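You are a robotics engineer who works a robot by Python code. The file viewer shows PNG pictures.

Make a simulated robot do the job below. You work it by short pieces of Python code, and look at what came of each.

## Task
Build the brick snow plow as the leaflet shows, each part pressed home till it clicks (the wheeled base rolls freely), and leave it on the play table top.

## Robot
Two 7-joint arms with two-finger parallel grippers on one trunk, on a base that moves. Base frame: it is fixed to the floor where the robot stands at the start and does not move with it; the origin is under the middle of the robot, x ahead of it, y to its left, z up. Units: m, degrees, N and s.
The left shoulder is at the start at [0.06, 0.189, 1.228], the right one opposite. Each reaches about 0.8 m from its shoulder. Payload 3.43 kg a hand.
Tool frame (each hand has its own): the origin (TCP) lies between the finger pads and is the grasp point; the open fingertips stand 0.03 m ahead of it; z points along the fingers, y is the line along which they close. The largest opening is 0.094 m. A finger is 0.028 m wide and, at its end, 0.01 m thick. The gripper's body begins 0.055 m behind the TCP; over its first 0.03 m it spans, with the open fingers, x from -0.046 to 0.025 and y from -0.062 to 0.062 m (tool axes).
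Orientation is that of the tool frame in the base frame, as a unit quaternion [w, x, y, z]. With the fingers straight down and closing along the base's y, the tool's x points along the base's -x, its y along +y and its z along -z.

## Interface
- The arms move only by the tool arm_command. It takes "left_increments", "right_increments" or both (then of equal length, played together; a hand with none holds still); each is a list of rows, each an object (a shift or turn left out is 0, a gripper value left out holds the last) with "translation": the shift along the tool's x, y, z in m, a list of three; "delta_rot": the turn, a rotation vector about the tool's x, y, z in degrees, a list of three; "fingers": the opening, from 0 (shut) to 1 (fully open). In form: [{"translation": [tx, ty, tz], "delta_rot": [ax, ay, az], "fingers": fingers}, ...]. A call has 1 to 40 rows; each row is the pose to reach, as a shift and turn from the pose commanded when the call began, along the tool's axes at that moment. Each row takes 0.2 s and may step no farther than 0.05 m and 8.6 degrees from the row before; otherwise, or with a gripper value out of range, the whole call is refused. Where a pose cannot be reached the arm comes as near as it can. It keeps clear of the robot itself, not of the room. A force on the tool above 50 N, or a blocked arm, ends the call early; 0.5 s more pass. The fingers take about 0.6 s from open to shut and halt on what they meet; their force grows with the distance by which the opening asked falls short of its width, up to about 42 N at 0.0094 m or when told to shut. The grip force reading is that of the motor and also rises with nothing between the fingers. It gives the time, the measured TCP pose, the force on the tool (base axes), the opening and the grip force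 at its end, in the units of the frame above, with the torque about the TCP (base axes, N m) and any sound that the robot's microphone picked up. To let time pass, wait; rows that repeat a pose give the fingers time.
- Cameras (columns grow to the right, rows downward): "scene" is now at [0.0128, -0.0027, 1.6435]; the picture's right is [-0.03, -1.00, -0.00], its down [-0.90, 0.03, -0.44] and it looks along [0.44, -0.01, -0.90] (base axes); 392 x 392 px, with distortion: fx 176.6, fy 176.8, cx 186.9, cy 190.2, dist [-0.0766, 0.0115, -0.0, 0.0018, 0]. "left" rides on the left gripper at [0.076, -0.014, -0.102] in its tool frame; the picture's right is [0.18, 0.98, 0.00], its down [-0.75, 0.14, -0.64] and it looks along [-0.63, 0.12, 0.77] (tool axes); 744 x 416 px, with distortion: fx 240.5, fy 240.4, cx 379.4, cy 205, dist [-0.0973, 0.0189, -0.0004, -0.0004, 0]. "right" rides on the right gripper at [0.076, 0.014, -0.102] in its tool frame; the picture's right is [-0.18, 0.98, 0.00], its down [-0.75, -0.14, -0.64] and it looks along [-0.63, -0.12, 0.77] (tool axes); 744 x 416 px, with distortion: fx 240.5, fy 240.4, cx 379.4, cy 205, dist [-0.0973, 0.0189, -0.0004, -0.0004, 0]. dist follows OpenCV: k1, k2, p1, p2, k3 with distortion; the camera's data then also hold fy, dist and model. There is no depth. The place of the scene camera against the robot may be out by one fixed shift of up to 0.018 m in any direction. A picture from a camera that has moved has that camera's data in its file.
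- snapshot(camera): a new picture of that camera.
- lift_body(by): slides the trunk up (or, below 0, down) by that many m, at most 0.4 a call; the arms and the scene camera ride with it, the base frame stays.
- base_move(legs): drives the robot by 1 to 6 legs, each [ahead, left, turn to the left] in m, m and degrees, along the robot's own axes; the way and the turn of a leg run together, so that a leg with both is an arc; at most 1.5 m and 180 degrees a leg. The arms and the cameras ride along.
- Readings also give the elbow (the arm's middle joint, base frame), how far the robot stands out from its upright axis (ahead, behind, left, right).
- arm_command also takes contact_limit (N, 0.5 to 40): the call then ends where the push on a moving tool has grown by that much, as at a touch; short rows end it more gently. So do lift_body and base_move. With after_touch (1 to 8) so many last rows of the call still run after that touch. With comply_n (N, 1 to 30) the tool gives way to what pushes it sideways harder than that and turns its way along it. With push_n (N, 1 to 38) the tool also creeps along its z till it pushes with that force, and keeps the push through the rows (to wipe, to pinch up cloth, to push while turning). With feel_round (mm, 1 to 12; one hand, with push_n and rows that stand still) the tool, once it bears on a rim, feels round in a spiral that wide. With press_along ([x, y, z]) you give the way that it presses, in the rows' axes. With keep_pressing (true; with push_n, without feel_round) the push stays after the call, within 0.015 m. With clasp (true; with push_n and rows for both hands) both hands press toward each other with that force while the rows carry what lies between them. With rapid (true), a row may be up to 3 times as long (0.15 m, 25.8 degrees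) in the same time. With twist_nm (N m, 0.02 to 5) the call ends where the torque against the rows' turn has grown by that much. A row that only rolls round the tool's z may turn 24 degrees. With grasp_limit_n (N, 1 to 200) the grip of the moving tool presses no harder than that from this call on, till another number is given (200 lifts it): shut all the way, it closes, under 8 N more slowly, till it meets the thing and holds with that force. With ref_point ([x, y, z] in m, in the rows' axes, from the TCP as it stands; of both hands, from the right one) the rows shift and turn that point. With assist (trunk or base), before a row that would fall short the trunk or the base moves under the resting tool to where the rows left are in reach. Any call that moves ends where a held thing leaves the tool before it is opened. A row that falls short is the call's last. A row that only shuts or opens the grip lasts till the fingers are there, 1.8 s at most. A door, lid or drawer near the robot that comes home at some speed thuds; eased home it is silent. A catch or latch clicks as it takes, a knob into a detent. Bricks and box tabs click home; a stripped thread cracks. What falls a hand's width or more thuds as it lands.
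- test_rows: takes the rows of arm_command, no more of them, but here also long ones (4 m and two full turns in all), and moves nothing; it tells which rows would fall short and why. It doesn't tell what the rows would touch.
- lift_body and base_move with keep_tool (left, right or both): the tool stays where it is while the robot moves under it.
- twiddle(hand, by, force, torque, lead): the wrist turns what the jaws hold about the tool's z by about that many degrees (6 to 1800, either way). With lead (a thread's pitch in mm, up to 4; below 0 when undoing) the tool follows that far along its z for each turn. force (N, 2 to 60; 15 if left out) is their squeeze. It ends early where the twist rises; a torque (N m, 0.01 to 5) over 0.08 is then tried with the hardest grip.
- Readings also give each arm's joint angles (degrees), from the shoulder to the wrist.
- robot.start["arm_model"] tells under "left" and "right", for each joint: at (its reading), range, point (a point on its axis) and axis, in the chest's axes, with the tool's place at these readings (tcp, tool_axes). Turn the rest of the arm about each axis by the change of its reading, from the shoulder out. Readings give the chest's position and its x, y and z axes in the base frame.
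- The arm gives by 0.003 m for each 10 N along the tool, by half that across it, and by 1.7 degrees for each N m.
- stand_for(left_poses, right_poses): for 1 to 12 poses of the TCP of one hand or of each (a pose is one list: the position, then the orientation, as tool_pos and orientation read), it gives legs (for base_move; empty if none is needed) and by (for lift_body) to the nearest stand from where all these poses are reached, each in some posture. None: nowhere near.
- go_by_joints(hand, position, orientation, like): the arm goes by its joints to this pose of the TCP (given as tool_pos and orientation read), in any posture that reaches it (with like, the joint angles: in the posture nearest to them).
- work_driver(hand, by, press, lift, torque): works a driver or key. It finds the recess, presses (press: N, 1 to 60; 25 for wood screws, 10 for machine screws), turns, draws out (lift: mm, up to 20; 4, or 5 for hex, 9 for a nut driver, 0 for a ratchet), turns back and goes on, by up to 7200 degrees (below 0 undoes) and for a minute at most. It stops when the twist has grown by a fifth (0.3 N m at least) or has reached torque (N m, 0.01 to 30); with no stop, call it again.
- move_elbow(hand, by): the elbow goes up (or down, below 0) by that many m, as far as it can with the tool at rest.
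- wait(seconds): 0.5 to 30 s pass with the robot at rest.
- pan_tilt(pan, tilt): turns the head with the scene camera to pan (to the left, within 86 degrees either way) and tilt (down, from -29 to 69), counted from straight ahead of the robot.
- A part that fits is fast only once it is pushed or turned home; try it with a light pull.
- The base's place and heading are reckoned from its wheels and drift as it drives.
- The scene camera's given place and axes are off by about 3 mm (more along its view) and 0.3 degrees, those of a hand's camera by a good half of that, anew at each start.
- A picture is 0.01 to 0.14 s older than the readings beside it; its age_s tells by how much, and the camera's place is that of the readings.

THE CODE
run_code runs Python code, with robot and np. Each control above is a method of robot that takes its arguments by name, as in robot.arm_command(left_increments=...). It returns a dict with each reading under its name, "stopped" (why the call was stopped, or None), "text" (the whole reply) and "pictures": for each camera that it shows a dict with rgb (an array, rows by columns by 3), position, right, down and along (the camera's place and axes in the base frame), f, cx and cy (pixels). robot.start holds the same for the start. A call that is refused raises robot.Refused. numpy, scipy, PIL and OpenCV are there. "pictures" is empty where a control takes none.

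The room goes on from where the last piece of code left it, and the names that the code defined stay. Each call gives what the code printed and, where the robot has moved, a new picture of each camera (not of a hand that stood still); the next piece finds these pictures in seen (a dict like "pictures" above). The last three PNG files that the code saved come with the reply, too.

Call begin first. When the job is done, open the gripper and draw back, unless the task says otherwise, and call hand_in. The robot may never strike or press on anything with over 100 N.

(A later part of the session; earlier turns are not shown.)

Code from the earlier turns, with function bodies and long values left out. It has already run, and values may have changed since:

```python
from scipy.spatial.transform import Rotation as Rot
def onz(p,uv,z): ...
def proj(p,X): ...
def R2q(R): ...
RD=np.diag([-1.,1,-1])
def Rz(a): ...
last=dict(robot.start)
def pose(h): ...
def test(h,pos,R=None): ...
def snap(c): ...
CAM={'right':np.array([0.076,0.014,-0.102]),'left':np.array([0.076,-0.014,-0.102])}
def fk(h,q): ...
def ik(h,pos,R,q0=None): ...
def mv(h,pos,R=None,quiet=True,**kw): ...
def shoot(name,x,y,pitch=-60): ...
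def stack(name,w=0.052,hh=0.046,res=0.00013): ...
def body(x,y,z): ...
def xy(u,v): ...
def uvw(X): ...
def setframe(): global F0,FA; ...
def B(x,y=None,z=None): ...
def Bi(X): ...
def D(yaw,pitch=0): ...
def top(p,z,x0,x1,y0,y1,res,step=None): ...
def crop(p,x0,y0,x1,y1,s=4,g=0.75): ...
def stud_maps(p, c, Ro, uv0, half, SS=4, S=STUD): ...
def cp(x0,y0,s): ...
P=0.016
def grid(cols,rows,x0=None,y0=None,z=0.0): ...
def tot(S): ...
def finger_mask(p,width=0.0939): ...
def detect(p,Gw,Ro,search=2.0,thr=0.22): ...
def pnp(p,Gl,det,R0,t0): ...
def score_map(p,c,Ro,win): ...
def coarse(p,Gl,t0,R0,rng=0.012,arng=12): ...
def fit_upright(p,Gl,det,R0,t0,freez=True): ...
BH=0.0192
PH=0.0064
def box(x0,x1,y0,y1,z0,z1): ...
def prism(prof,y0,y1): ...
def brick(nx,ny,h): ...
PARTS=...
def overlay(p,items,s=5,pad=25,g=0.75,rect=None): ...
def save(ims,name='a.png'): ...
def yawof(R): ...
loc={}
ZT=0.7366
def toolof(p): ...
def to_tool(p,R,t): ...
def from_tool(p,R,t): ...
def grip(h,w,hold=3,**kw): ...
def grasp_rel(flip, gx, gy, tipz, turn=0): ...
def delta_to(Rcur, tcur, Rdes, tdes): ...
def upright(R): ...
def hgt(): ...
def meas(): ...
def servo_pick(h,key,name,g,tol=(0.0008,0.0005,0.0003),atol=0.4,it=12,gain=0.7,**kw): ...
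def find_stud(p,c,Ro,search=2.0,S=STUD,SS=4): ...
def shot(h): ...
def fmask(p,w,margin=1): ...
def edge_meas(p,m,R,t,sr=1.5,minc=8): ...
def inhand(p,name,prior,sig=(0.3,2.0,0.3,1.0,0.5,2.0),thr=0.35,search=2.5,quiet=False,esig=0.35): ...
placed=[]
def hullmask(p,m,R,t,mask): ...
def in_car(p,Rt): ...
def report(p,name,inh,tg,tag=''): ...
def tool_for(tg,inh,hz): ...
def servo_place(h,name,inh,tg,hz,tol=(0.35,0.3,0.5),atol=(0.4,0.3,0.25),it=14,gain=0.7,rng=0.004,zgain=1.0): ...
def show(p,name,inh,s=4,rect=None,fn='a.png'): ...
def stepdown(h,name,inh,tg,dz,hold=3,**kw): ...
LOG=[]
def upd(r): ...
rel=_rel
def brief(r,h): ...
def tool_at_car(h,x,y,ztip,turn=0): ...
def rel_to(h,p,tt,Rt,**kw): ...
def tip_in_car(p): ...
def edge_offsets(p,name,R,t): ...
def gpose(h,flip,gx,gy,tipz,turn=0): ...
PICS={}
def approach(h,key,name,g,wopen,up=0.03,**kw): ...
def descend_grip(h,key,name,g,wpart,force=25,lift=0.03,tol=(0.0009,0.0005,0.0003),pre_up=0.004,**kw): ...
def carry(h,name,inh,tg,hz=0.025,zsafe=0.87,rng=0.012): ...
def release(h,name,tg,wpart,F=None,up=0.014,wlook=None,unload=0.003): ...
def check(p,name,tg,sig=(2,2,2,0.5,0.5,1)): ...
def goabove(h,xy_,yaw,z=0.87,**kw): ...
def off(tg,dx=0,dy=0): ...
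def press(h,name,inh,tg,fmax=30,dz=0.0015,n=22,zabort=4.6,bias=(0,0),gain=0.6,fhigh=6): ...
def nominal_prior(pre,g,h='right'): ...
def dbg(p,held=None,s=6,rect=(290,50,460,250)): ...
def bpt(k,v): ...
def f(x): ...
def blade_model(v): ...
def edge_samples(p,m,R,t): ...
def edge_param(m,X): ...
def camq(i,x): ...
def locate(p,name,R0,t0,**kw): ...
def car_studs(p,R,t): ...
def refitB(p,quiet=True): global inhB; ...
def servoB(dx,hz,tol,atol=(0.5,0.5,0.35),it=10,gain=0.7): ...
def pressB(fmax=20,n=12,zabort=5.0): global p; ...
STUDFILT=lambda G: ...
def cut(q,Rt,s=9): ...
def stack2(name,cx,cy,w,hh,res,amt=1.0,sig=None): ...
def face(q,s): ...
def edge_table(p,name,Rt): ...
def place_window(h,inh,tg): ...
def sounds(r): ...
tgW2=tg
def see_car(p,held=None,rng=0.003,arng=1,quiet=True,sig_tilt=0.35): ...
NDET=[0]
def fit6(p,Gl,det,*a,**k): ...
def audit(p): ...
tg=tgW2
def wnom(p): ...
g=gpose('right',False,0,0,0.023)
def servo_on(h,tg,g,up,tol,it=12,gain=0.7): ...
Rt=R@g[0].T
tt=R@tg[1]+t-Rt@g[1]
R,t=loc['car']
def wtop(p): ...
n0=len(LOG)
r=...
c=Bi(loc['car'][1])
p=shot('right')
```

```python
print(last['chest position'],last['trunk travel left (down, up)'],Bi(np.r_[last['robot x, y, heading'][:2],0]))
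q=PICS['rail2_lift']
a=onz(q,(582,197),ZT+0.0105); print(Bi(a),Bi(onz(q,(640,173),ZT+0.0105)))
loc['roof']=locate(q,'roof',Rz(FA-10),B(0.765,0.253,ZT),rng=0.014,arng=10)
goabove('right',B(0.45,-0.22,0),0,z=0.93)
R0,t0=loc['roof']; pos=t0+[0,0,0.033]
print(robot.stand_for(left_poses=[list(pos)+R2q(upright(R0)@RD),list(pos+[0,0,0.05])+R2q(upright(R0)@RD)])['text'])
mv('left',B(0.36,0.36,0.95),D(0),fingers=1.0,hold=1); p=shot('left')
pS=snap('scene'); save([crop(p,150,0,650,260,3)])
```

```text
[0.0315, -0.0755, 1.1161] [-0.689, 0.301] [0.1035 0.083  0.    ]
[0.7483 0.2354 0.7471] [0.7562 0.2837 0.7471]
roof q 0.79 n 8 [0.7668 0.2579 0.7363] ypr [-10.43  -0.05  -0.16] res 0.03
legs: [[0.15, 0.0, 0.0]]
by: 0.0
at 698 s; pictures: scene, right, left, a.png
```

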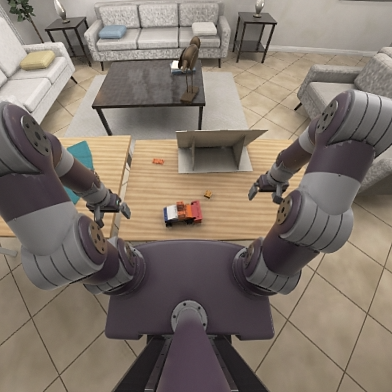

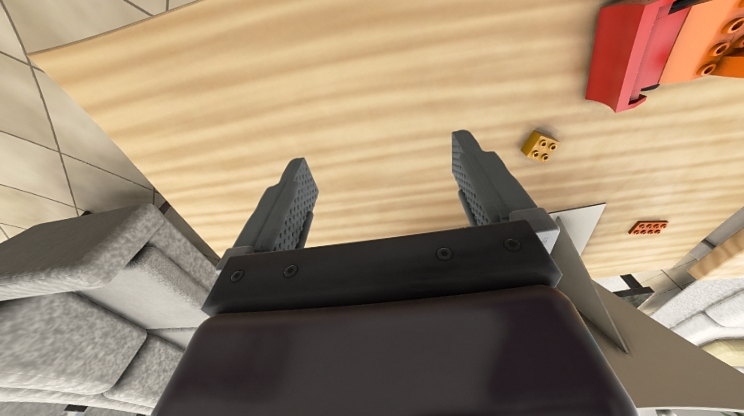

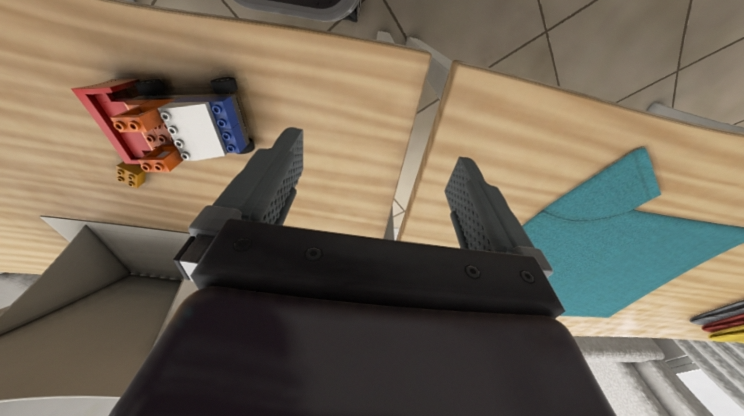

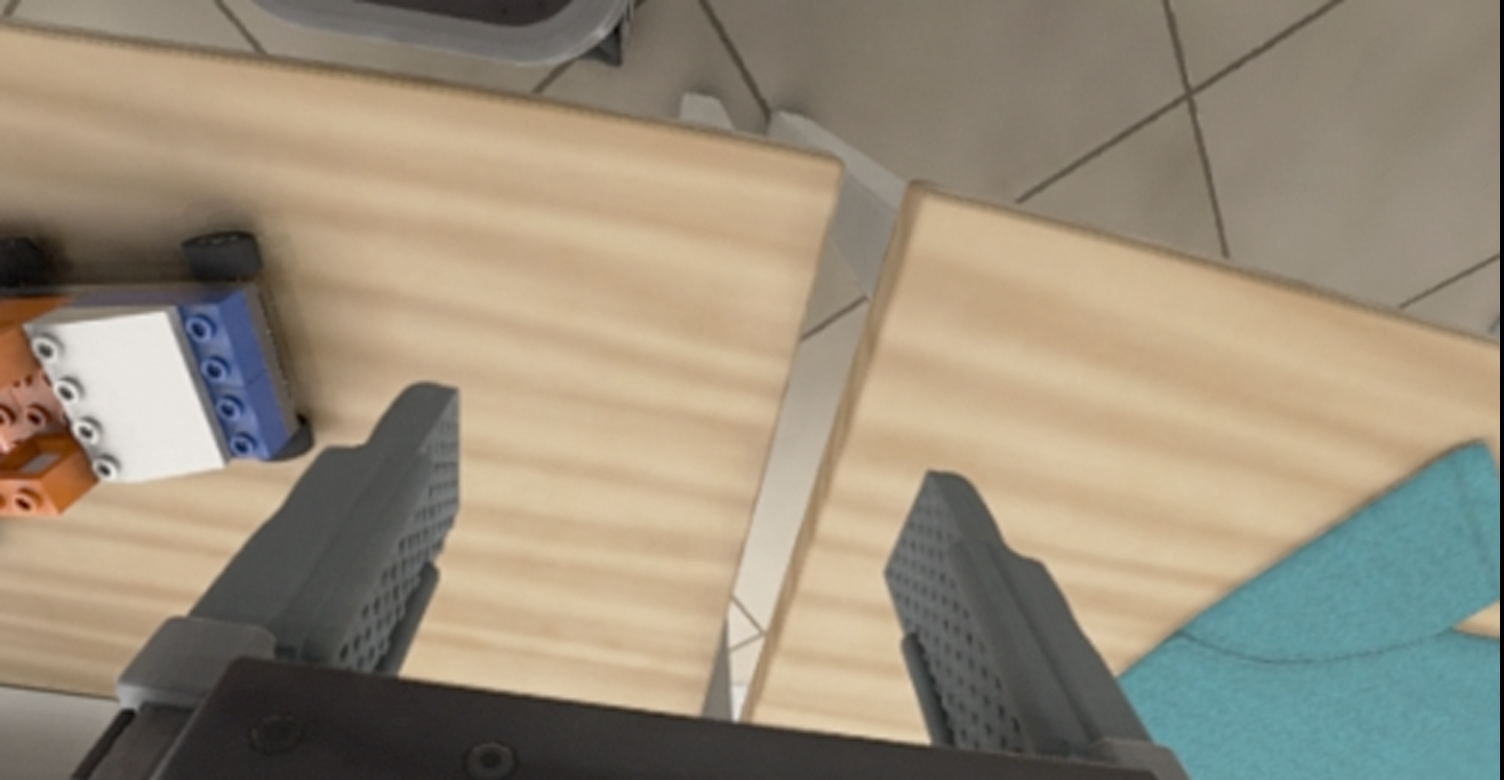

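```python
c_=cp(150,0,3); print(Bi(onz(p,c_(622,62),0.0)),Bi(onz(p,c_(683,95),0.0)))
r=upd(robot.base_move(legs=[[0,-0.03,0],[0.09,0,0]])); print(Bi(np.r_[r['robot x, y, heading'][:2],0]),r['robot x, y, heading'],r['stopped'])
assert not r['stopped']
TIP=0.0317
mv('left',B(0.62,0.30,0.90),D(-10),fingers=0.9)
mv('left',B(0.755,0.262,0.83),D(-10),hold=2,quiet=False); p=shot('left'); print(last['left_joint angles'])
loc['roof']=locate(p,'roof',*loc['roof'],rng=0.012,arng=5)
save([overlay(p,[(PARTS['roof'],*loc['roof'])],s=5,pad=50)])
```

```text
[0.3131 0.2678 0.    ] [0.3339 0.3461 0.    ]
[0.1925 0.0506 0.    ] [0.1267, -0.0827, 15.1] None
left pos [0.7537 0.2614 0.8317] yaw -10.0 z [-0.004  0.001 -1.   ] F [ 0.5  0.4 -0.1] w 0.0842 g 0.0 stop: 
[1.8, 58.6, 12.1, 68.3, 0.0, 41.2, -12.3]
roof q 0.75 n 8 [0.7661 0.2607 0.7394] ypr [-9.94  0.01  0.  ] res 0.04
at 703 s; pictures: scene, right, left, a.png
```

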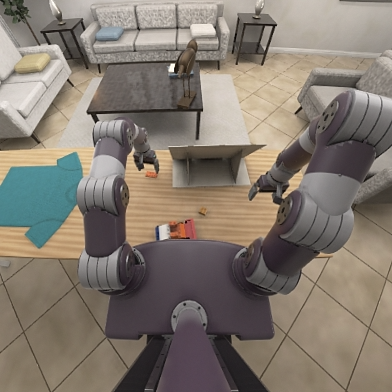

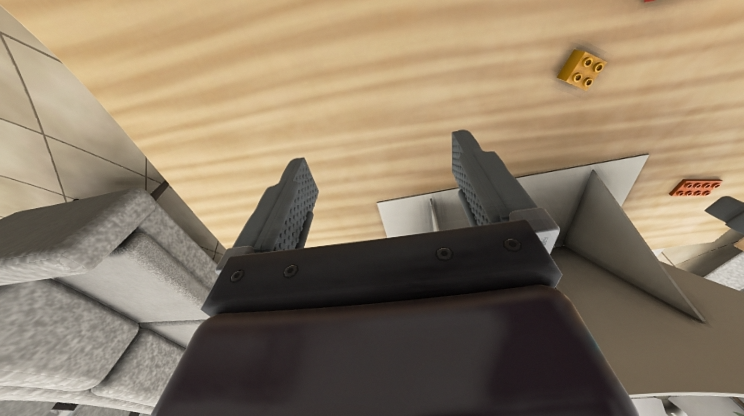

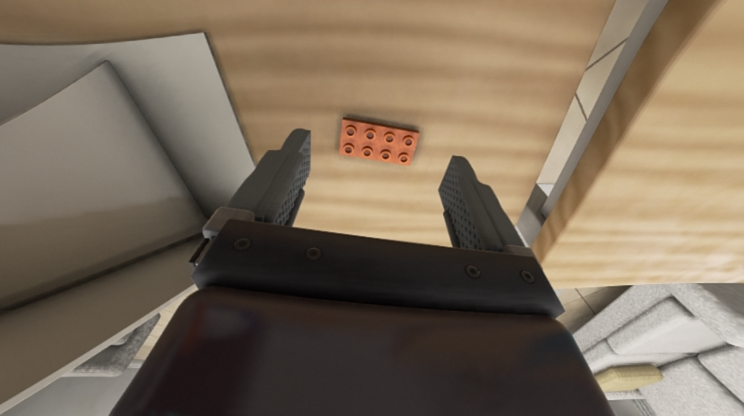

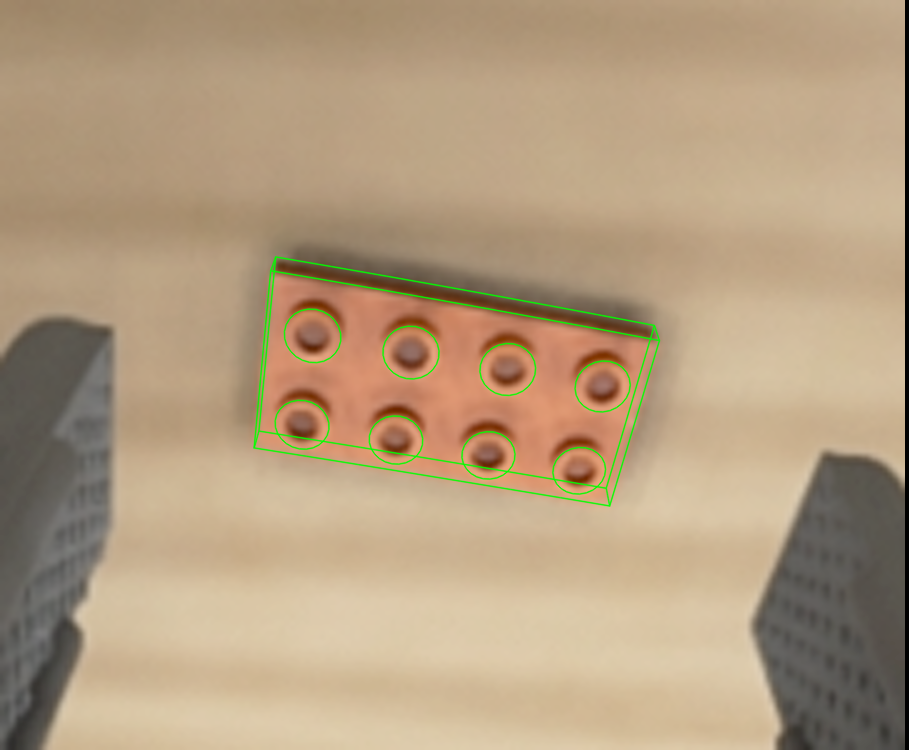

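```python
g=gpose('left',False,0,0,0.0017)
p=approach('left','roof','roof',g,0.08,up=0.02)
p,pre,inh=descend_grip('left','roof','roof',g,0.064,force=30,tol=(0.001,0.0007,0.0004),lift=0.05)
inh=inhand(p,'roof',inh,sig=(2,2,2,0.5,0.5,1),esig=100); print(*[np.round(a*k,2) for a,k in zip(delta_to(*inh,*g),(1000,1))])
im=overlay(p,[(PARTS['roof'],*from_tool(p,*inh))],s=6)
mv('left',B(0.68,0.30,0.90),D(-10),step=0.025); mv('left',B(0.56,0.28,0.92),D(-40),step=0.025)
r=upd(robot.base_move(legs=[[-0.11,0.03,0]])); print(Bi(np.r_[r['robot x, y, heading'][:2],0]),r['robot x, y, heading'],r['stopped'])
save([im])
```

```text
roof q 0.73 n 8 [0.7659 0.2597 0.7385] ypr [-9.96 -0.07 -0.08] res 0.03
  it 0 err mm [-1.84  0.01  3.21] deg [ 0.08 -0.04 -0.04]
  it 1 err mm [ 0.54 -0.31 -0.16] deg [ 0.11 -0.08 -0.07]
left pos [0.7649 0.2598 0.7715] yaw -10.0 z [ 0.006  0.001 -1.   ] F [-0.6 -0.5  0.2] w 0.0693 g 0.1 stop: 
left pos [0.7646 0.2602 0.7715] yaw -10.0 z [ 0.003  0.005 -1.   ] F [-0.  -0.8  0.2] w 0.0631 g 24.9 stop: 
left pos [0.7664 0.2593 0.8213] yaw -10.0 z [ 0.003  0.003 -1.   ] F [-0.3 -0.7  0.4] w 0.0631 g 24.6 stop: 
  fit roof : studs [0, 1, 2, 3, 4, 5, 6, 7] shift [-0.01  0.46  0.15 -0.11  0.23 -0.2 ] res [0.22 0.08 0.09 0.14 0.05 0.07 0.07 0.09] edges 75 0.30
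  vs plan [ 0.4   0.08 -0.01] [ 0.    0.15 -0.26]
  fit roof : studs [0, 1, 2, 3, 4, 5, 6, 7] shift [ 0.19 -0.03 -0.24  0.04  0.06  0.04] res [0.13 0.12 0.08 0.07 0.09 0.03 0.08 0.05] edges 75 0.31
[ 0.55  0.08 -0.25] [ 0.04  0.2  -0.23]
[0.0856 0.081  0.    ] [0.0156, -0.0806, 15.0] None
at 715 s; pictures: scene, right, left, a.png
```

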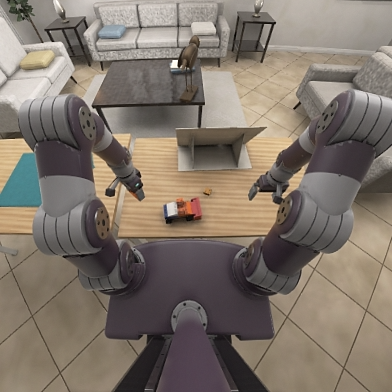

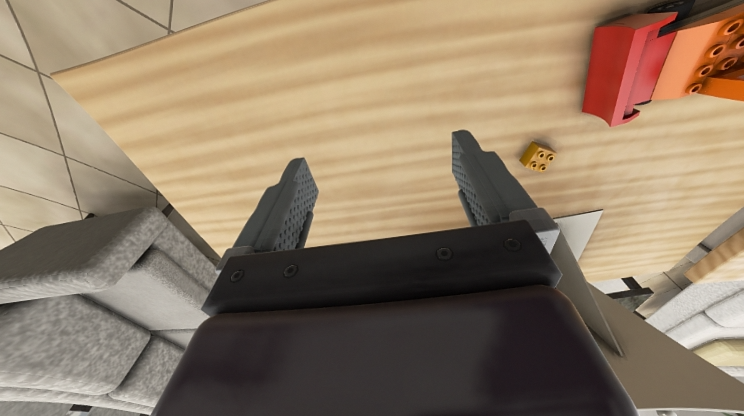

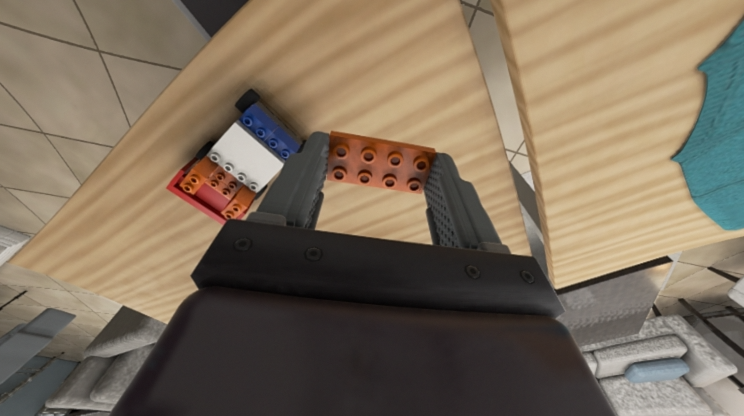

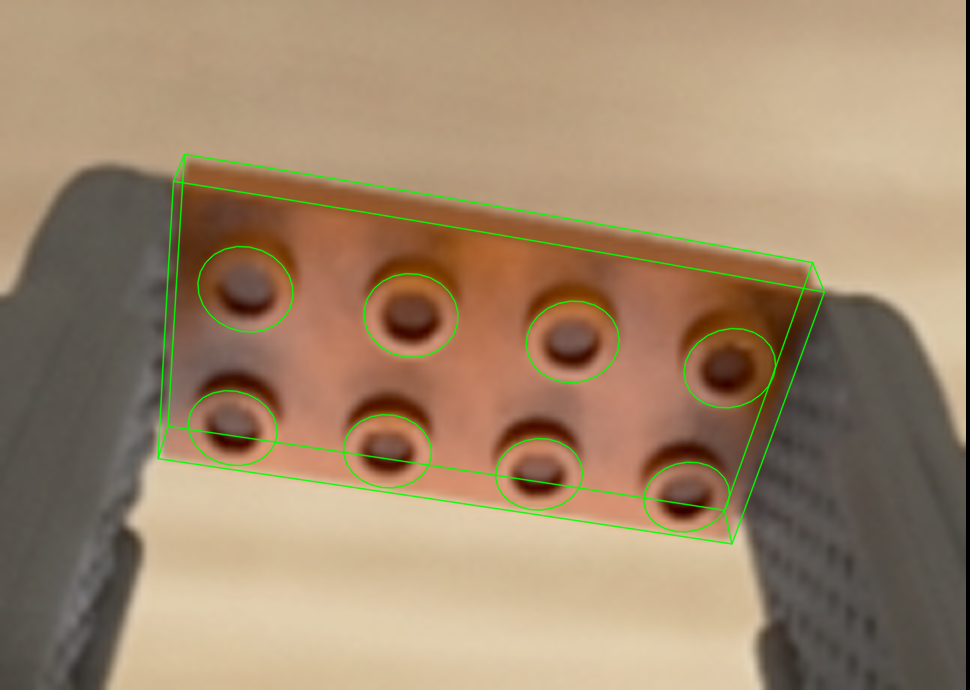

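```python
def servo_place(h,name,inh,tg,hz,tol=(0.35,0.3,0.5),atol=(0.4,0.3,0.25),it=14,gain=0.7,rng=0.003):
    for i in range(it):
        p=shot(h); see_car(p,(name,inh),rng=rng,arng=1)
        Rp,tp=in_car(p,from_tool(p,*inh)); e=(tp-tg[1]-[0,0,hz])*1000; a=Rot.from_matrix(Rp@tg[0].T).as_rotvec(degrees=True)
        ok=np.all(np.abs(e)<tol) and np.all(np.abs(a)<atol)
        if ok or i==0 or i==it-1: report(p,name,inh,tg,'  it %d n %d'%(i,NDET[0]))
        if ok or i==it-1: break
        if NDET[0]<6 or (i>0 and np.abs(e).max()>4): raise RuntimeError('unsure fit %s %d'%(e,NDET[0]))
        tt,Rt=tool_for(tg,inh,hz); t0,R0=toolof(p)
        dp=R0.T@(tt-t0); rv=Rot.from_matrix(R0.T@Rt).as_rotvec(degrees=True)
        k=1 if np.linalg.norm(dp)>0.002 else gain
        r=rel(h,dp*k,rv*k,hold=2,step=0.008,contact_limit=4)
        if r['stopped'] or np.linalg.norm(r.get(h+'_mean force',[0]))>2.5: raise RuntimeError('touch')
    return p
p=shot('left'); see_car(p,('roof',inh),rng=0.008,arng=3,quiet=False)
tg=(np.eye(3),np.array([P,0,PH+3*BH]))
p=carry('left','roof',inh,tg,hz=0.022,zsafe=0.92)
inh=inhand(p,'roof',inh,sig=(0.5,0.5,0.5,0.3,0.3,0.3),esig=100)
p=servo_place('left','roof',inh,tg,0.012,tol=(0.8,0.8,1.2),atol=(0.5,0.5,0.4))
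dbg(p,('roof',inh),rect=(280,0,500,240),s=4)
```

```text
car q 0.56 n 15 [0.4277 0.1349 0.7704] ypr [-80.91   0.07  -0.19] res 0.07
car q 0.52 n 7 [0.429  0.1355 0.7705] ypr [-80.65   0.33   0.31] res 0.07
  fit roof : studs [0, 1, 2, 3, 4, 5, 6, 7] shift [-0.05  0.03  0.15  0.21  0.01  0.01] res [0.17 0.01 0.09 0.09 0.05 0.09 0.08 0.03] edges 78 0.20
  it 0 n 7 part-target mm [-1.22 -2.12 21.86] deg [-0.73 -0.48 -0.56] car [0.429  0.1356 0.7706] -80.6
  it 2 n 8 part-target mm [ 0.38  0.55 12.71] deg [-0.06 -0.18  0.09] car [0.4286 0.1365 0.7703] -80.8
[-56.   8.  23.] [0.43 0.1 ] 0.22
[-56.  24.  23.] [-0.08 -0.09] 0.18
[-56. -24.  23.] [-0.11  0.24] 0.46
[-56.  -8.  23.] [-0.07  0.09] 0.28
[ -8. -24.  42.] [0.02 0.07] 0.09
[-8. -8. 42.] [-0.01  0.06] 0.14
[-8.  8. 42.] [-0.02 -0.03] 0.14
[-8. 24. 42.] [-0.06 -0.02] 0.11
at 719 s; pictures: scene, left, a.png
```

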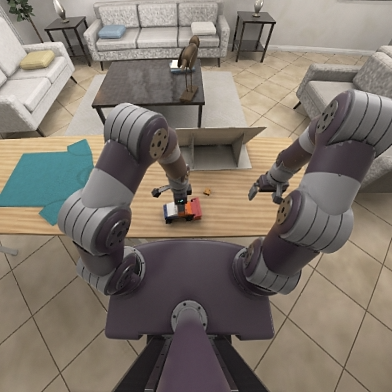

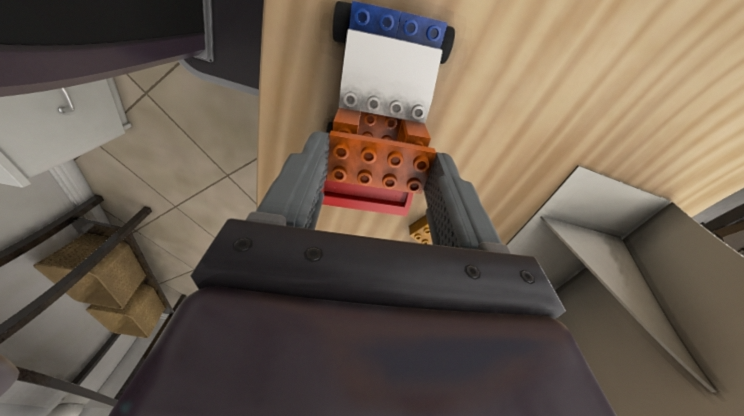

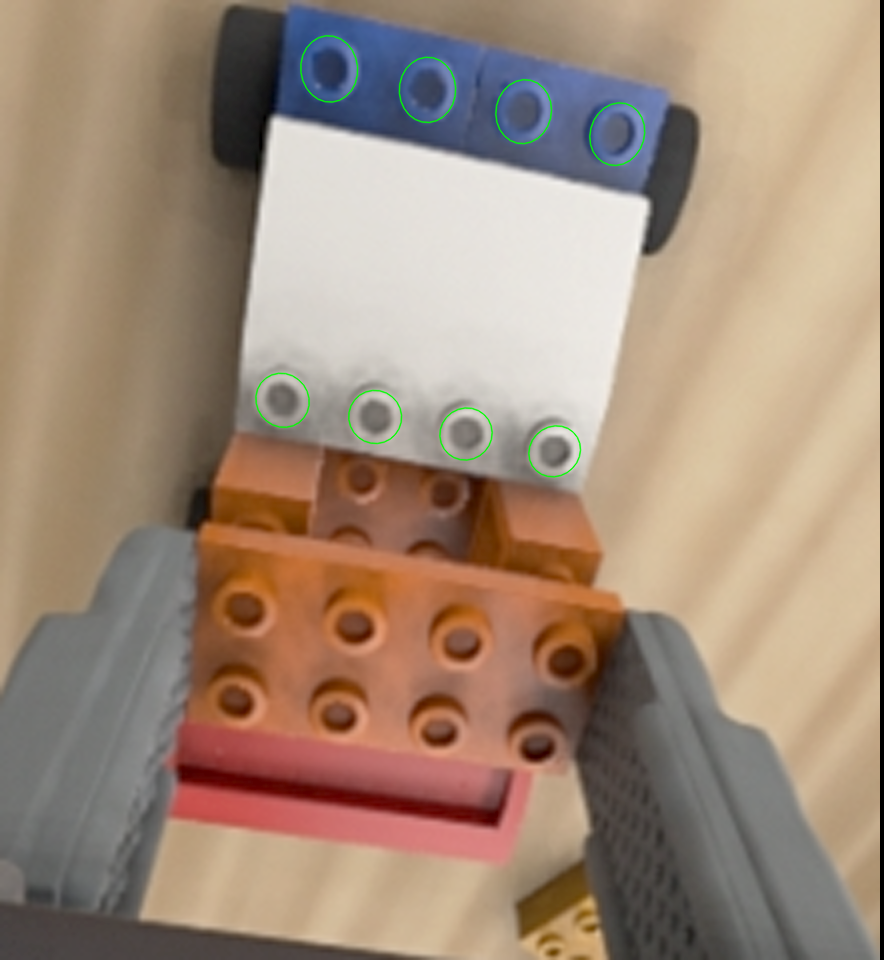

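```python
p=servo_place('left','roof',inh,tg,0.006,tol=(0.35,0.35,0.6),atol=(0.4,0.4,0.35))
R,t=loc['car']; items=[(PARTS['roof'],*from_tool(p,*inh))]+[(PARTS['window'],R,R@tp+t) for n,_,tp in placed if n=='window']
save([overlay(p,items,s=8,rect=(320,90,445,200)),crop(p,320,90,445,200,8)])
q=dict(p); mk=np.zeros((416,744),'u1'); hullmask(p,PARTS['roof'],*from_tool(p,*inh),mk); q['occ']=p['occ']|(mk>0)
for n,_,tp in placed:
    if n=='window': edge_offsets(q,'window',R,R@tp+t); print()
edge_offsets(p,'roof',*from_tool(p,*inh))
```

```text
it 0 n 6 part-target mm [ 0.43  0.64 12.71] deg [-0.32 -0.06 -0.07] car [0.4288 0.1364 0.7703] -80.7
  it 2 n 8 part-target mm [ 0.01 -0.15  5.68] deg [ 0.1  -0.1   0.02] car [0.4297 0.136  0.7707] -80.6
[-16.   8.   0.] [-16.  -8.   0.] 4 px -0.35 px/mm [-1.3  -0.   -0.44]
[-16.    8.   38.4] [-16.   -8.   38.4] 6 px -0.15 px/mm [-1.49 -0.   -0.65]
[16. -8.  0.] [-16.  -8.   0.] 7 px -0.30 px/mm [-0.    1.26  0.22]

[-16.   8.   0.] [-16.  -8.   0.] 6 px -0.20 px/mm [-1.34 -0.   -0.46]
[-16.    8.   38.4] [-16.   -8.   38.4] 6 px 0.00 px/mm [-1.54 -0.   -0.67]

[-16.  32.   0.] [-16. -32.   0.] 30 px -0.10 px/mm [-1.55 -0.   -0.7 ]
[-16.   32.    6.4] [-16.  -32.    6.4] 27 px -0.30 px/mm [-1.6  -0.   -0.75]
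[16.  32.   6.4] [ 16.  -32.    6.4] 16 px -0.15 px/mm [-1.24 -0.   -0.89]
at 721 s; pictures: scene, left
```

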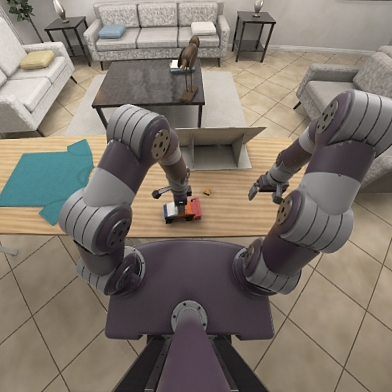

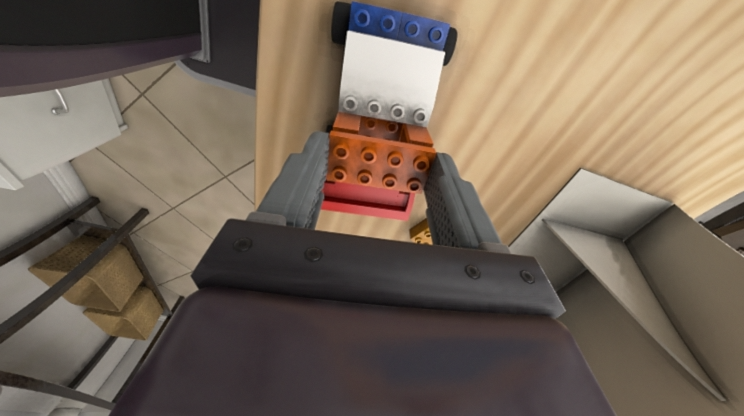

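```python
n0=len(LOG)
ck,p=press('left','roof',inh,tg,bias=(0,0),zabort=4.8,gain=0.7,fmax=16,dz=0.0013,fhigh=4)
print(ck,LOG[n0:])
```

```text
F [-0.3 -0.3  0.2] T [-0.02  0.02 -0.01] part-target mm [-0.99 -0.18  4.81] deg [ 0.2  -0.11 -0.05] car [0.4305 0.1355 0.7695] -80.6
F [-0.1 -0.4  0.2] T [-0.02 -0.01 -0.01] part-target mm [-0.6   0.04  4.63] deg [ 0.19 -0.16 -0.08] car [0.4286 0.1355 0.7718] -80.6
F [0.1 0.  1.2] T [ 0.   -0.02 -0.04] part-target mm [-0.29  0.05  3.77] deg [0.52 0.05 0.04] car [0.4282 0.1358 0.7723] -80.8
F [0.  0.4 3.8] T [-0.02 -0.02 -0.05] part-target mm [-0.16  0.02  3.16] deg [0.64 0.15 0.11] car [0.4283 0.1337 0.7712] -80.9
F [ 0.1 -0.1  7.1] T [-0.03 -0.01 -0.04] part-target mm [-0.31  0.18  3.3 ] deg [ 0.17  0.07 -0.04] car [0.4286 0.1336 0.7708] -80.7
F [ 0.  -0.9  9.8] T [-0.02 -0.   -0.05] part-target mm [-0.36  0.03  2.55] deg [ 0.64 -0.14  0.02] car [0.4287 0.1333 0.7712] -80.8
F [ 0.4 -0.7  9.7] T [-0.05 -0.04 -0.03] part-target mm [-0.6  -0.    1.04] deg [ 0.63 -0.54  0.11] car [0.4288 0.1343 0.7706] -80.9
F [-0.1 -1.3 12.7] T [-0.12 -0.07 -0.06] part-target mm [-0.54 -0.01  0.77] deg [ 0.63 -0.52  0.07] car [0.4289 0.1335 0.7707] -80.8
   ## t=729.1 ['heard: click']
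left pos [0.4317 0.1173 0.8696] yaw -80.9 z [ 0.004 -0.002 -1.   ] F [-2.6  0.3 18.5] w 0.063 g 24.8 stop: 
F [-0.2 -3.  17.2] T [-0.32 -0.05 -0.01] part-target mm [-0.5   0.11  0.55] deg [ 0.08 -0.49  0.04] car [0.4289 0.1325 0.7708] -80.8
True [(729.1, ['heard: click'])]
at 729 s; pictures: scene, left
```

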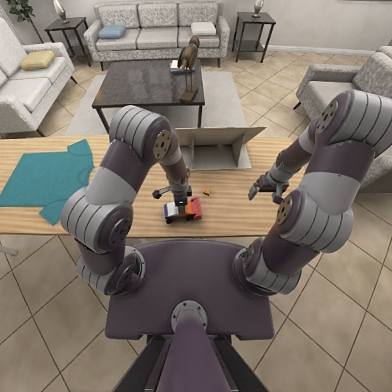

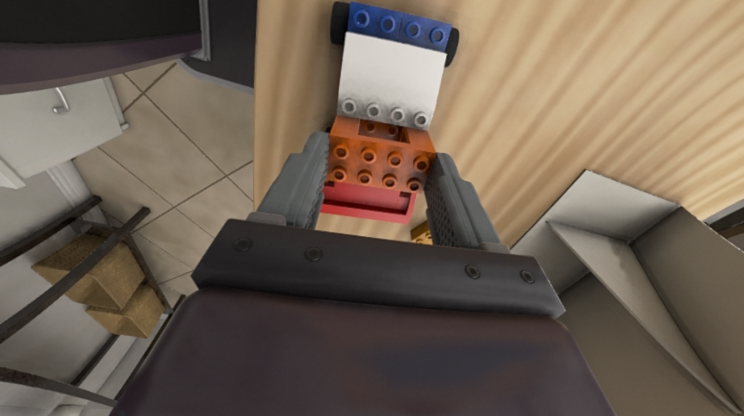

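```python
p,est=release('left','roof',tg,0.064,unload=0.003,up=0.02)
goabove('left',B(0.42,0.38,0),-20,z=0.95)
TIP=0.0325
print(LOG[n0:])
mv('right',B(0.50,-0.05,0.90),D(0),fingers=0.6); mv('right',B(0.52,-0.03,0.84),D(20),hold=2); p=shot('right')
save([crop(p,250,20,550,240,4)])
```

```text
left pos [0.4313 0.1175 0.8696] yaw -80.9 z [ 0.003 -0.    -1.   ] F [-0.3  0.9  0.1] w 0.072 g 0.0 stop: 
  fit roof : studs [0, 1, 2, 3, 4, 5, 6, 7] shift [ 0.36  0.23 -0.51  0.23 -0.22 -0.08] res [0.15 0.05 0.03 0.13 0.01 0.11 0.06 0.06] edges 93 0.20
CHECK part-target mm [-0.35  0.22  0.52] deg [-0.23 -0.22  0.07] car [0.429  0.1309 0.7718] -80.8
[(729.1, ['heard: click'])]
at 738 s; pictures: scene, right, left, a.png
```

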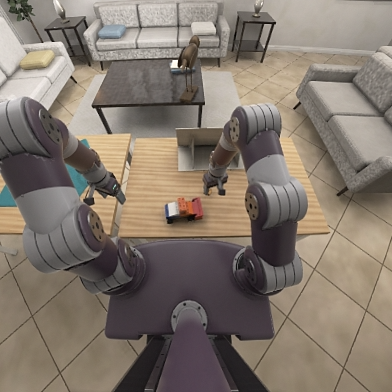

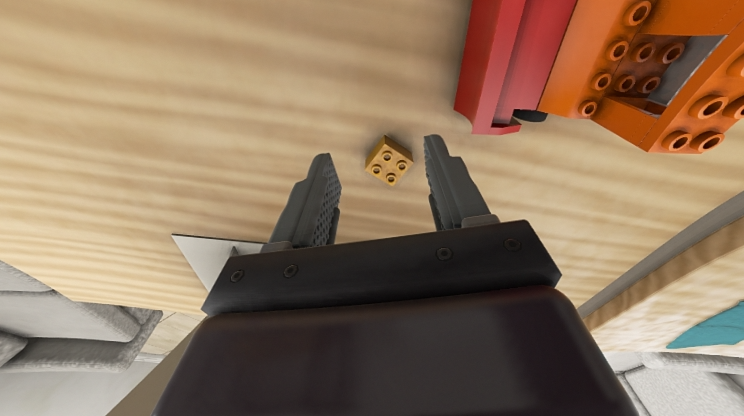

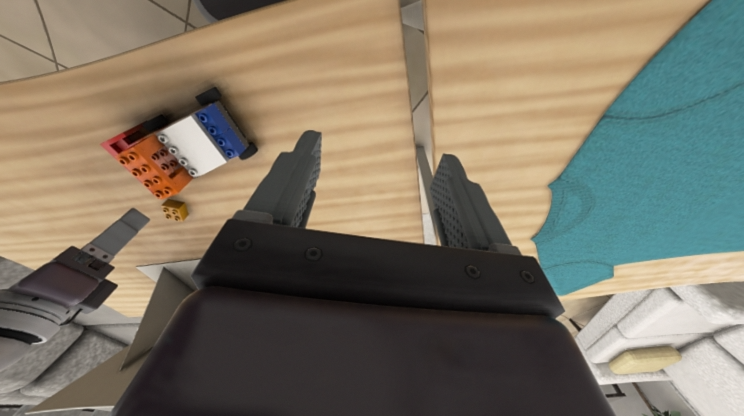

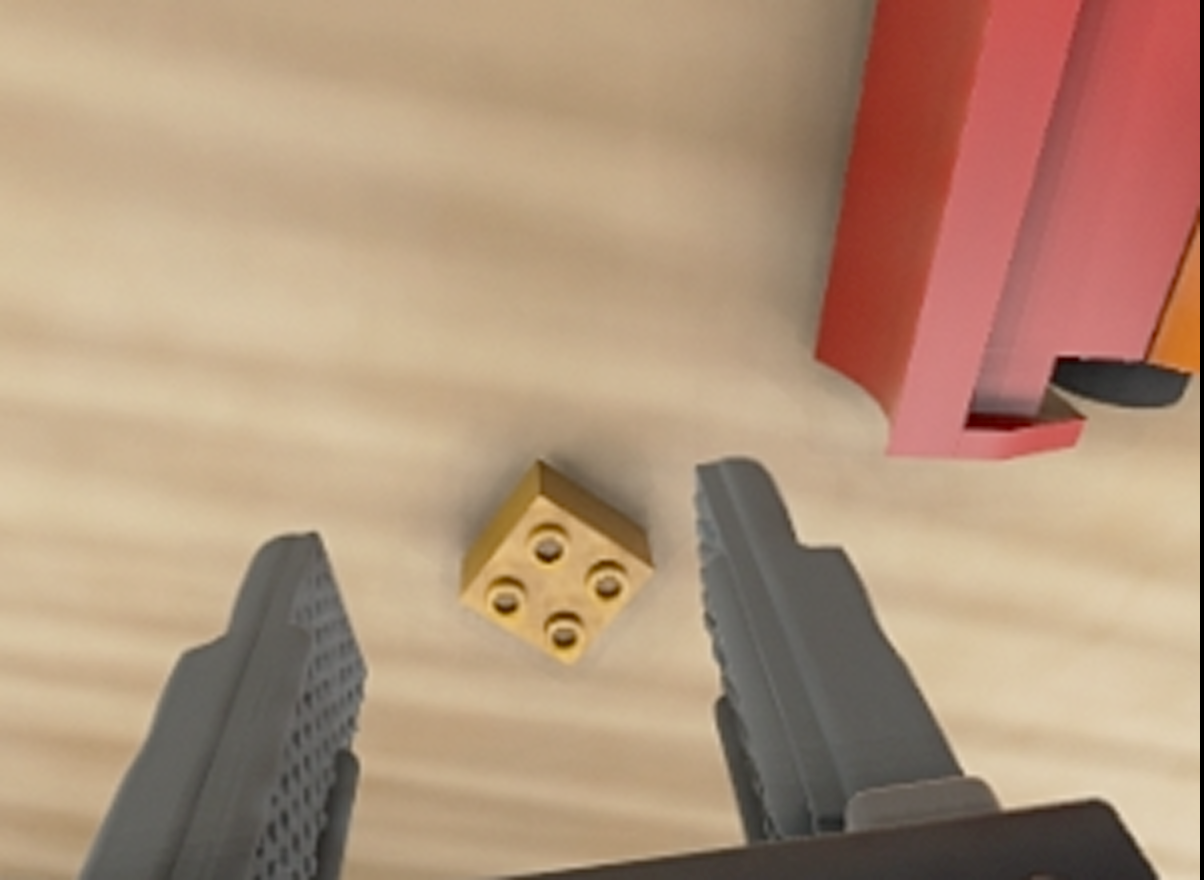

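```python
c_=cp(250,20,4); a=onz(p,c_(548,547),ZT+0.0235); b=onz(p,c_(505,600),ZT+0.0235); c=onz(p,c_(563,633),ZT+0.0235); d=c-b
loc['beacon']=locate(p,'beacon',Rz(np.degrees(np.arctan2(d[1],d[0]))),np.r_[((a+c)/2)[:2],ZT],rng=0.003,arng=6)
print(yawof(loc['beacon'][0])); assert 40<yawof(loc['beacon'][0])<90
g=gpose('right',False,0,0,0.008)
mv('right',B(0.535,-0.03,0.85),D(60))
p=approach('right','beacon','beacon',g,0.05,up=0.025)
p,pre,inh=descend_grip('right','beacon','beacon',g,0.032,force=30,tol=(0.001,0.0007,0.0008),lift=0.05)
inh=inhand(p,'beacon',nominal_prior(pre,g),sig=(0.5,0.4,0.4,0.15,0.25,0.2),esig=100,thr=0.5); print(*[np.round(a*k,2) for a,k in zip(delta_to(*inh,*g),(1000,1))])
im=overlay(p,[(PARTS['beacon'],*from_tool(p,*inh))],s=8)
p0,R0=pose('right'); mv('right',np.r_[p0[:2],0.93],R0); mv('right',B(0.48,0.05,0.93),D(-10))
tg=(np.eye(3),np.array([P,0,2*PH+3*BH]))
p=carry('right','beacon',inh,tg,hz=0.022,zsafe=0.93)
p=servo_place('right','beacon',inh,tg,0.012,tol=(0.8,0.8,1.2),atol=(0.5,0.5,0.4))
dbg(p,('beacon',inh),rect=(280,0,500,240),s=4); save([im],'b.png')
```

```text
beacon q 0.80 n 4 [ 0.5481 -0.0171  0.7364] ypr [64.56  0.02 -0.05] res 0.02
64.56274908923214
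beacon q 0.75 n 4 [ 0.5474 -0.0164  0.7374] ypr [64.6   0.02  0.07] res 0.02
  it 0 err mm [-0.55 -0.98  4.78] deg [ 0.03  0.08 -0.15]
  it 1 err mm [ 0.39 -0.32  0.06] deg [ 0.02  0.12 -0.21]
right pos [ 0.5473 -0.0175  0.7774] yaw 64.5 z [-0.002  0.004 -1.   ] F [ 0.2  0.7 -0.8] w 0.0375 g 0.1 stop: 
right pos [ 0.5478 -0.0173  0.7778] yaw 64.5 z [ 0.001  0.003 -1.   ] F [0.5 0.3 0.6] w 0.0306 g 24.4 stop: 
right pos [ 0.5484 -0.0164  0.8272] yaw 64.5 z [ 0.001  0.003 -1.   ] F [-0.1  0.4  0.1] w 0.0306 g 24.9 stop: 
  fit beacon : studs [0, 1, 2, 3] shift [-0.7   0.36 -0.24 -0.39  0.1   0.11] res [0.14 0.13 0.03 0.02] edges 42 0.21
  vs plan [-0.39 -0.24 -0.19] [-0.37  0.21 -0.09]
  fit beacon : studs [0, 1, 2, 3] shift [-0.58 -0.2  -0.37 -0.01  0.08 -0.2 ] res [0.16 0.05 0.11 0.08] edges 42 0.40
[-0.26 -0.05 -0.31] [0.21 0.19 0.2 ]
car q 0.47 n 10 [0.4287 0.1292 0.7692] ypr [-81.     0.38  -0.5 ] res 0.12
  it 0 n 10 part-target mm [-3.37 -0.4  27.33] deg [ 0.84  0.02 -0.1 ] car [0.4287 0.1292 0.769 ] -81.0
  it 2 n 8 part-target mm [ 0.08 -0.74 11.51] deg [ 0.33 -0.09  0.2 ] car [0.4293 0.1279 0.7695] -80.8
[-56.   8.  23.] [ 0.47 -0.01] 0.23
[-56.  24.  23.] [ 0.5  -0.02] 0.2
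[-56. -24.  23.] [-0.23  0.06] 0.16
[-56.  -8.  23.] [-0.24  0.1 ] 0.13
[ -8. -24.  42.] [-0.08 -0.18] 0.11
[-8. -8. 42.] [-0.09  0.28] 0.2
[-8.  8. 42.] [-0.13 -0.02] 0.16
[-8. 24. 42.] [-0.04 -0.08] 0.16
[  8. -24.  74.] [0.01 0.04] 0.26
[ 8. 24. 74.] [0.1  0.07] 0.18
at 758 s; pictures: scene, right, a.png, b.png
```

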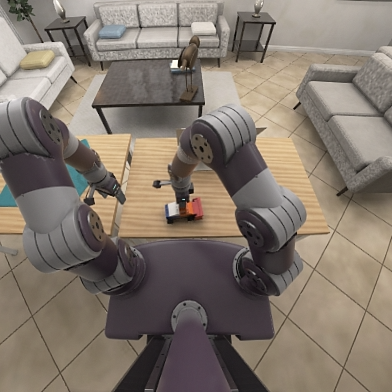

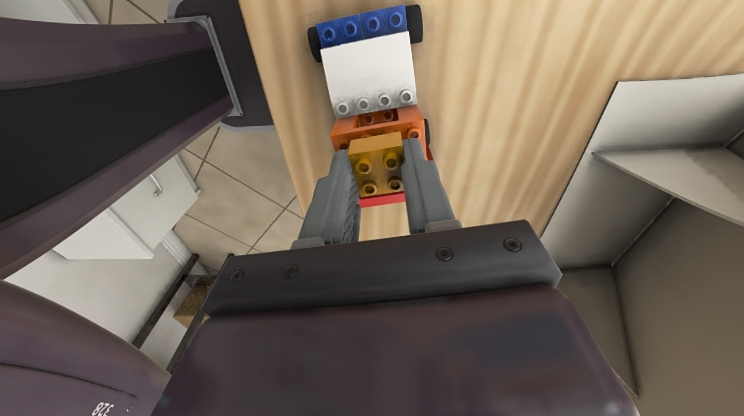

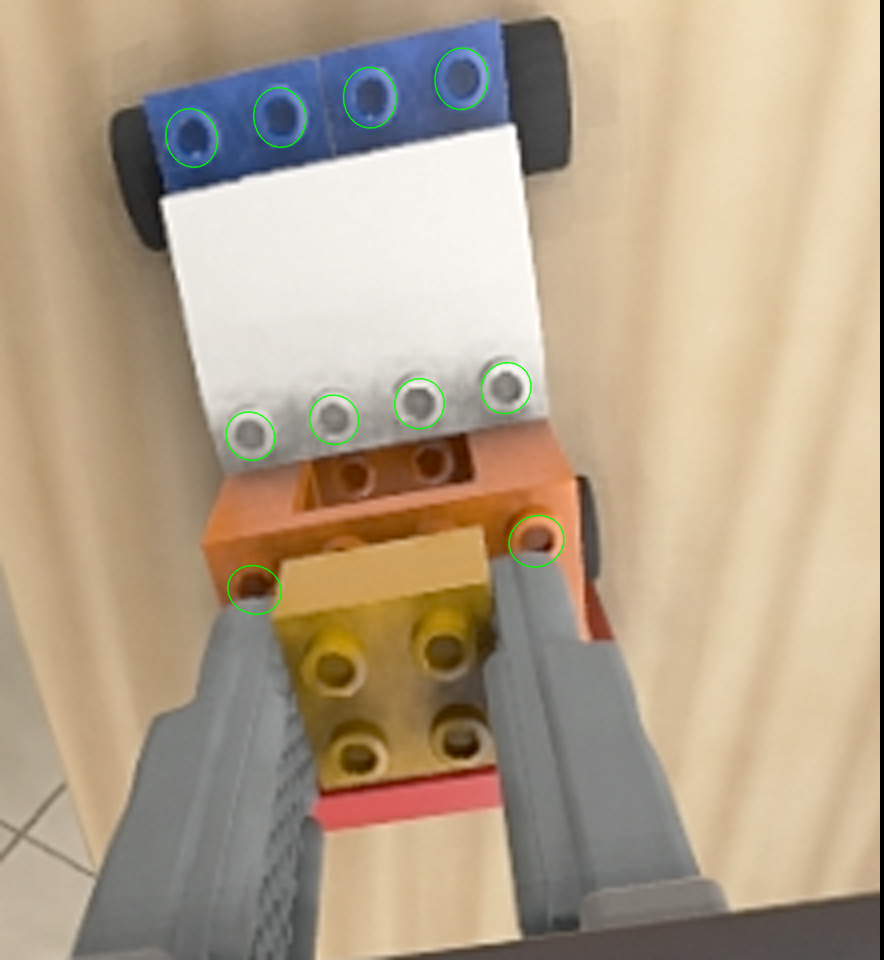

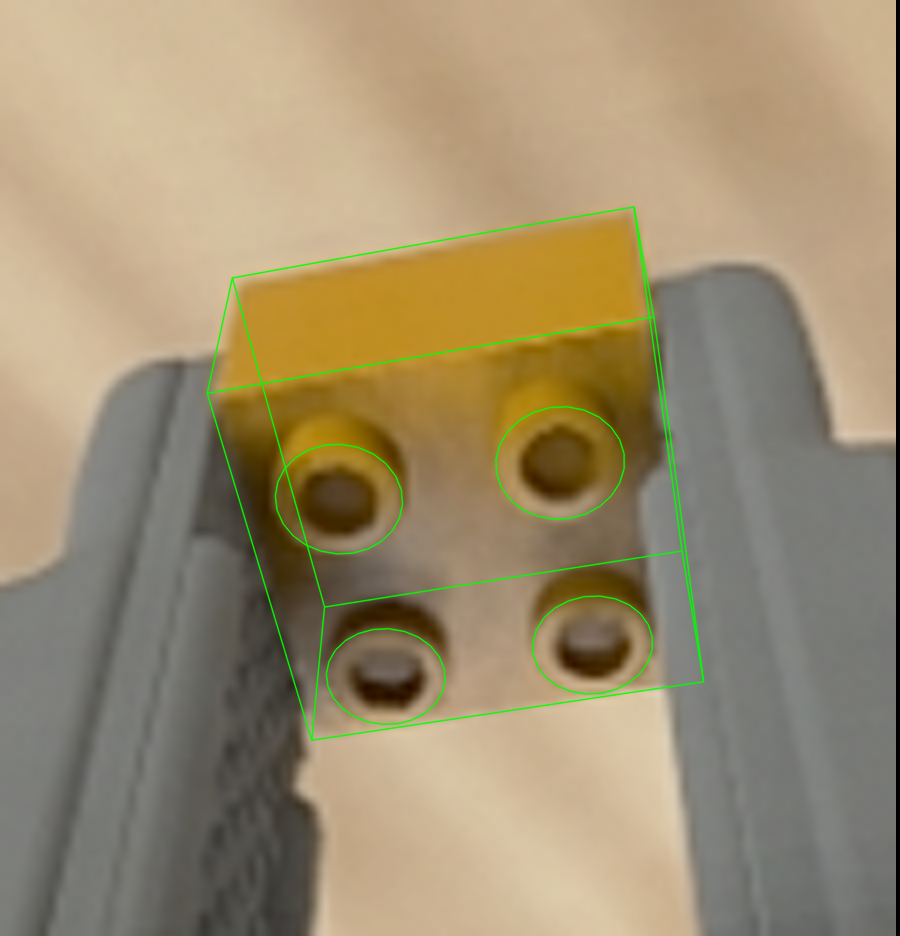

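```python
n0=len(LOG)
p=servo_place('right','beacon',inh,tg,0.006,tol=(0.35,0.35,0.7),atol=(0.5,0.5,0.45))
ck,p=press('right','beacon',inh,tg,bias=(0,0),zabort=4.8,gain=0.7,fmax=15,dz=0.0013,fhigh=4)
print(ck,LOG[n0:])
```

```text
it 0 n 8 part-target mm [ 0.13 -0.74 11.34] deg [ 0.4  -0.09  0.3 ] car [0.4292 0.128  0.7697] -80.9
  it 13 n 7 part-target mm [0.5  0.07 5.96] deg [0.62 0.05 0.29] car [0.4287 0.1297 0.7699] -81.0
F [ 0.1 -0.3 -0.1] T [0.   0.01 0.  ] part-target mm [ 0.5  -0.74  4.94] deg [ 0.88 -0.18  0.46] car [0.4297 0.1285 0.769 ] -81.1
F [ 0.2 -0.1  0.5] T [-0.   -0.03 -0.  ] part-target mm [-0.19  0.81  4.79] deg [ 0.39 -0.23  0.27] car [0.4288 0.1276 0.7694] -81.0
F [-0.2 -0.3  2.6] T [-0.02 -0.02  0.01] part-target mm [-0.08  0.48  4.11] deg [ 0.47 -0.01  0.14] car [0.4287 0.1272 0.7697] -80.9
F [-0.2  1.   7.8] T [-0.04 -0.05  0.  ] part-target mm [0.03 0.58 4.03] deg [0.32 0.11 0.24] car [0.4305 0.129  0.7691] -80.9
F [ 0.   1.8 13. ] T [-0.12 -0.09  0.03] part-target mm [-0.07  0.53  4.01] deg [ 0.44 -0.06  0.32] car [0.4284 0.1278 0.7697] -80.9
F [-0.2  0.4  8.9] T [-0.01  0.02 -0.05] part-target mm [-0.01 -0.01  0.01] deg [ 0.34 -0.01  0.21] car [0.4301 0.1284 0.7706] -80.9
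   ## t=775.2 ['heard: click']
right pos [0.4323 0.1115 0.8813] yaw -80.6 z [ 0.008 -0.    -1.   ] F [-0.2 -0.5 12.5] w 0.0305 g 24.9 stop: 
F [ 0.2 -0.  12.8] T [-0.04  0.02  0.03] part-target mm [-0.06 -0.16 -0.03] deg [0.55 0.03 0.12] car [0.43   0.1275 0.7695] -80.9
True [(775.2, ['heard: click'])]
at 775 s; pictures: scene, right
```

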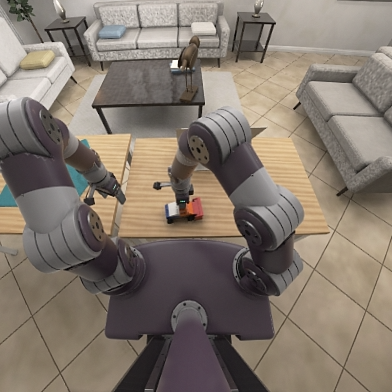

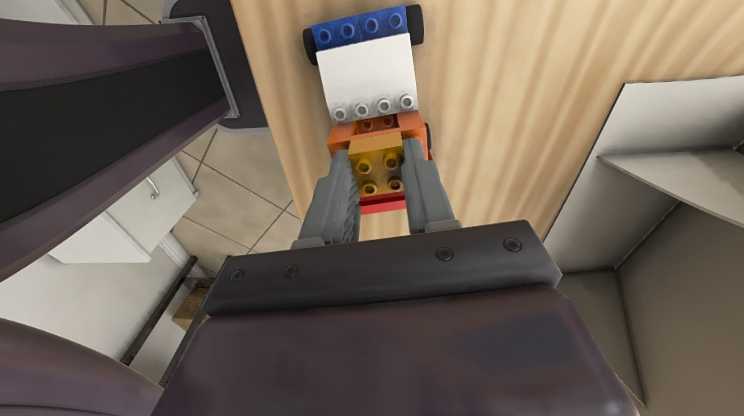

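```python
p,est=release('right','beacon',tg,0.032,unload=0.002,up=0.03,wlook=0.094)
print(LOG[n0:])
c=Bi(loc['car'][1]); cy=yawof(loc['car'][0])
def carpt(x,y,z): R,t=loc['car']; return upright(R)@np.array([x,y,z])+t
def view_pose(target,yaw,pitch,dist,off_=25):
    R=D(yaw,pitch); d=R@np.array([-np.sin(np.radians(off_)),0,np.cos(np.radians(off_))]); return target-d*dist-R@CAM['right'],R
def clearance(tcp,R):
    pts=np.array([[x,y,z] for x in(-0.014,0.014) for y in(-0.065,-0.047,0.047,0.065) for z in(0.033,0,-0.05)]+[[x,y,-0.055] for x in(-0.046,0.025) for y in(-0.062,0,0.062)]+[[0.1,0.014,-0.085]])@R.T+tcp
    Rc_,t=loc['car']; L=(pts-t)@Rc_
    def bd(lo,hi): return np.linalg.norm(np.maximum(0,np.maximum(np.array(lo)-L,L-np.array(hi))),axis=1).min()
    return min(bd((-0.064,-0.048,-0.033),(0.108,0.048,0.043)),bd((0,-0.032,0),(0.032,0.032,0.094))),pts[:,2].min()-ZT
tcp,R=view_pose(carpt(0.02,-0.032,0.03),cy+90,-35,0.19); print(Bi(tcp),clearance(tcp,R),ik('right',tcp,R))
mv('right',B(0.40,0.10,0.93),D(cy+90))
mv('right',B(0.34,0.09,0.92),D(cy+90,-15)); print(test('right',tcp,R))
```

```text
right pos [0.4327 0.1128 0.8801] yaw -80.6 z [ 0.004 -0.002 -1.   ] F [ 0.1 -0.3 -0.7] w 0.0394 g 0.0 stop: 
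right pos [0.4325 0.1106 0.9078] yaw -80.6 z [ 0.007 -0.005 -1.   ] F [1.1 1.4 1.3] w 0.0935 g 0.0 stop: 
  fit beacon : studs [0, 1, 2, 3] shift [ 0.07 -0.37 -0.36 -0.16 -0.16 -0.18] res [0.01 0.05 0.05 0.08] edges 72 0.20
CHECK part-target mm [-0.07 -0.38  0.35] deg [ 0.16 -0.16  0.17] car [0.429 0.127 0.769] -81.0
[(775.2, ['heard: click'])]
[0.3595 0.0816 0.854 ] (np.float64(0.01937805751346332), np.float64(0.08236032361820078)) (array([ -59.6,  -18. ,   91.4,   96.2, -115.2,   29.4,  163.7]), np.float64(0.0))
TEST: right hand would fall short: row 2 (row 2: the arm would meet the robot's body; short by 0.024 m and 6.0 degrees; the last pose is in reach with the trunk moved by -0.05 m; with assist the robot looks for a place from which the rows are in reach)
Traceback (most recent call last):
  File "code106", line 15, in <module>
    mv('right',B(0.34,0.09,0.92),D(cy+90,-15)); print(test('right',tcp,R))
    ~~^^^^^^^^^^^^^^^^^^^^^^^^^^^^^^^^^^^^^^^^
  File "code18", line 5, in mv
    print('TEST:',t); raise RuntimeError('short')
                      ^^^^^^^^^^^^^^^^^^^^^^^^^^^
RuntimeError: short
at 782 s; pictures: scene, right
```

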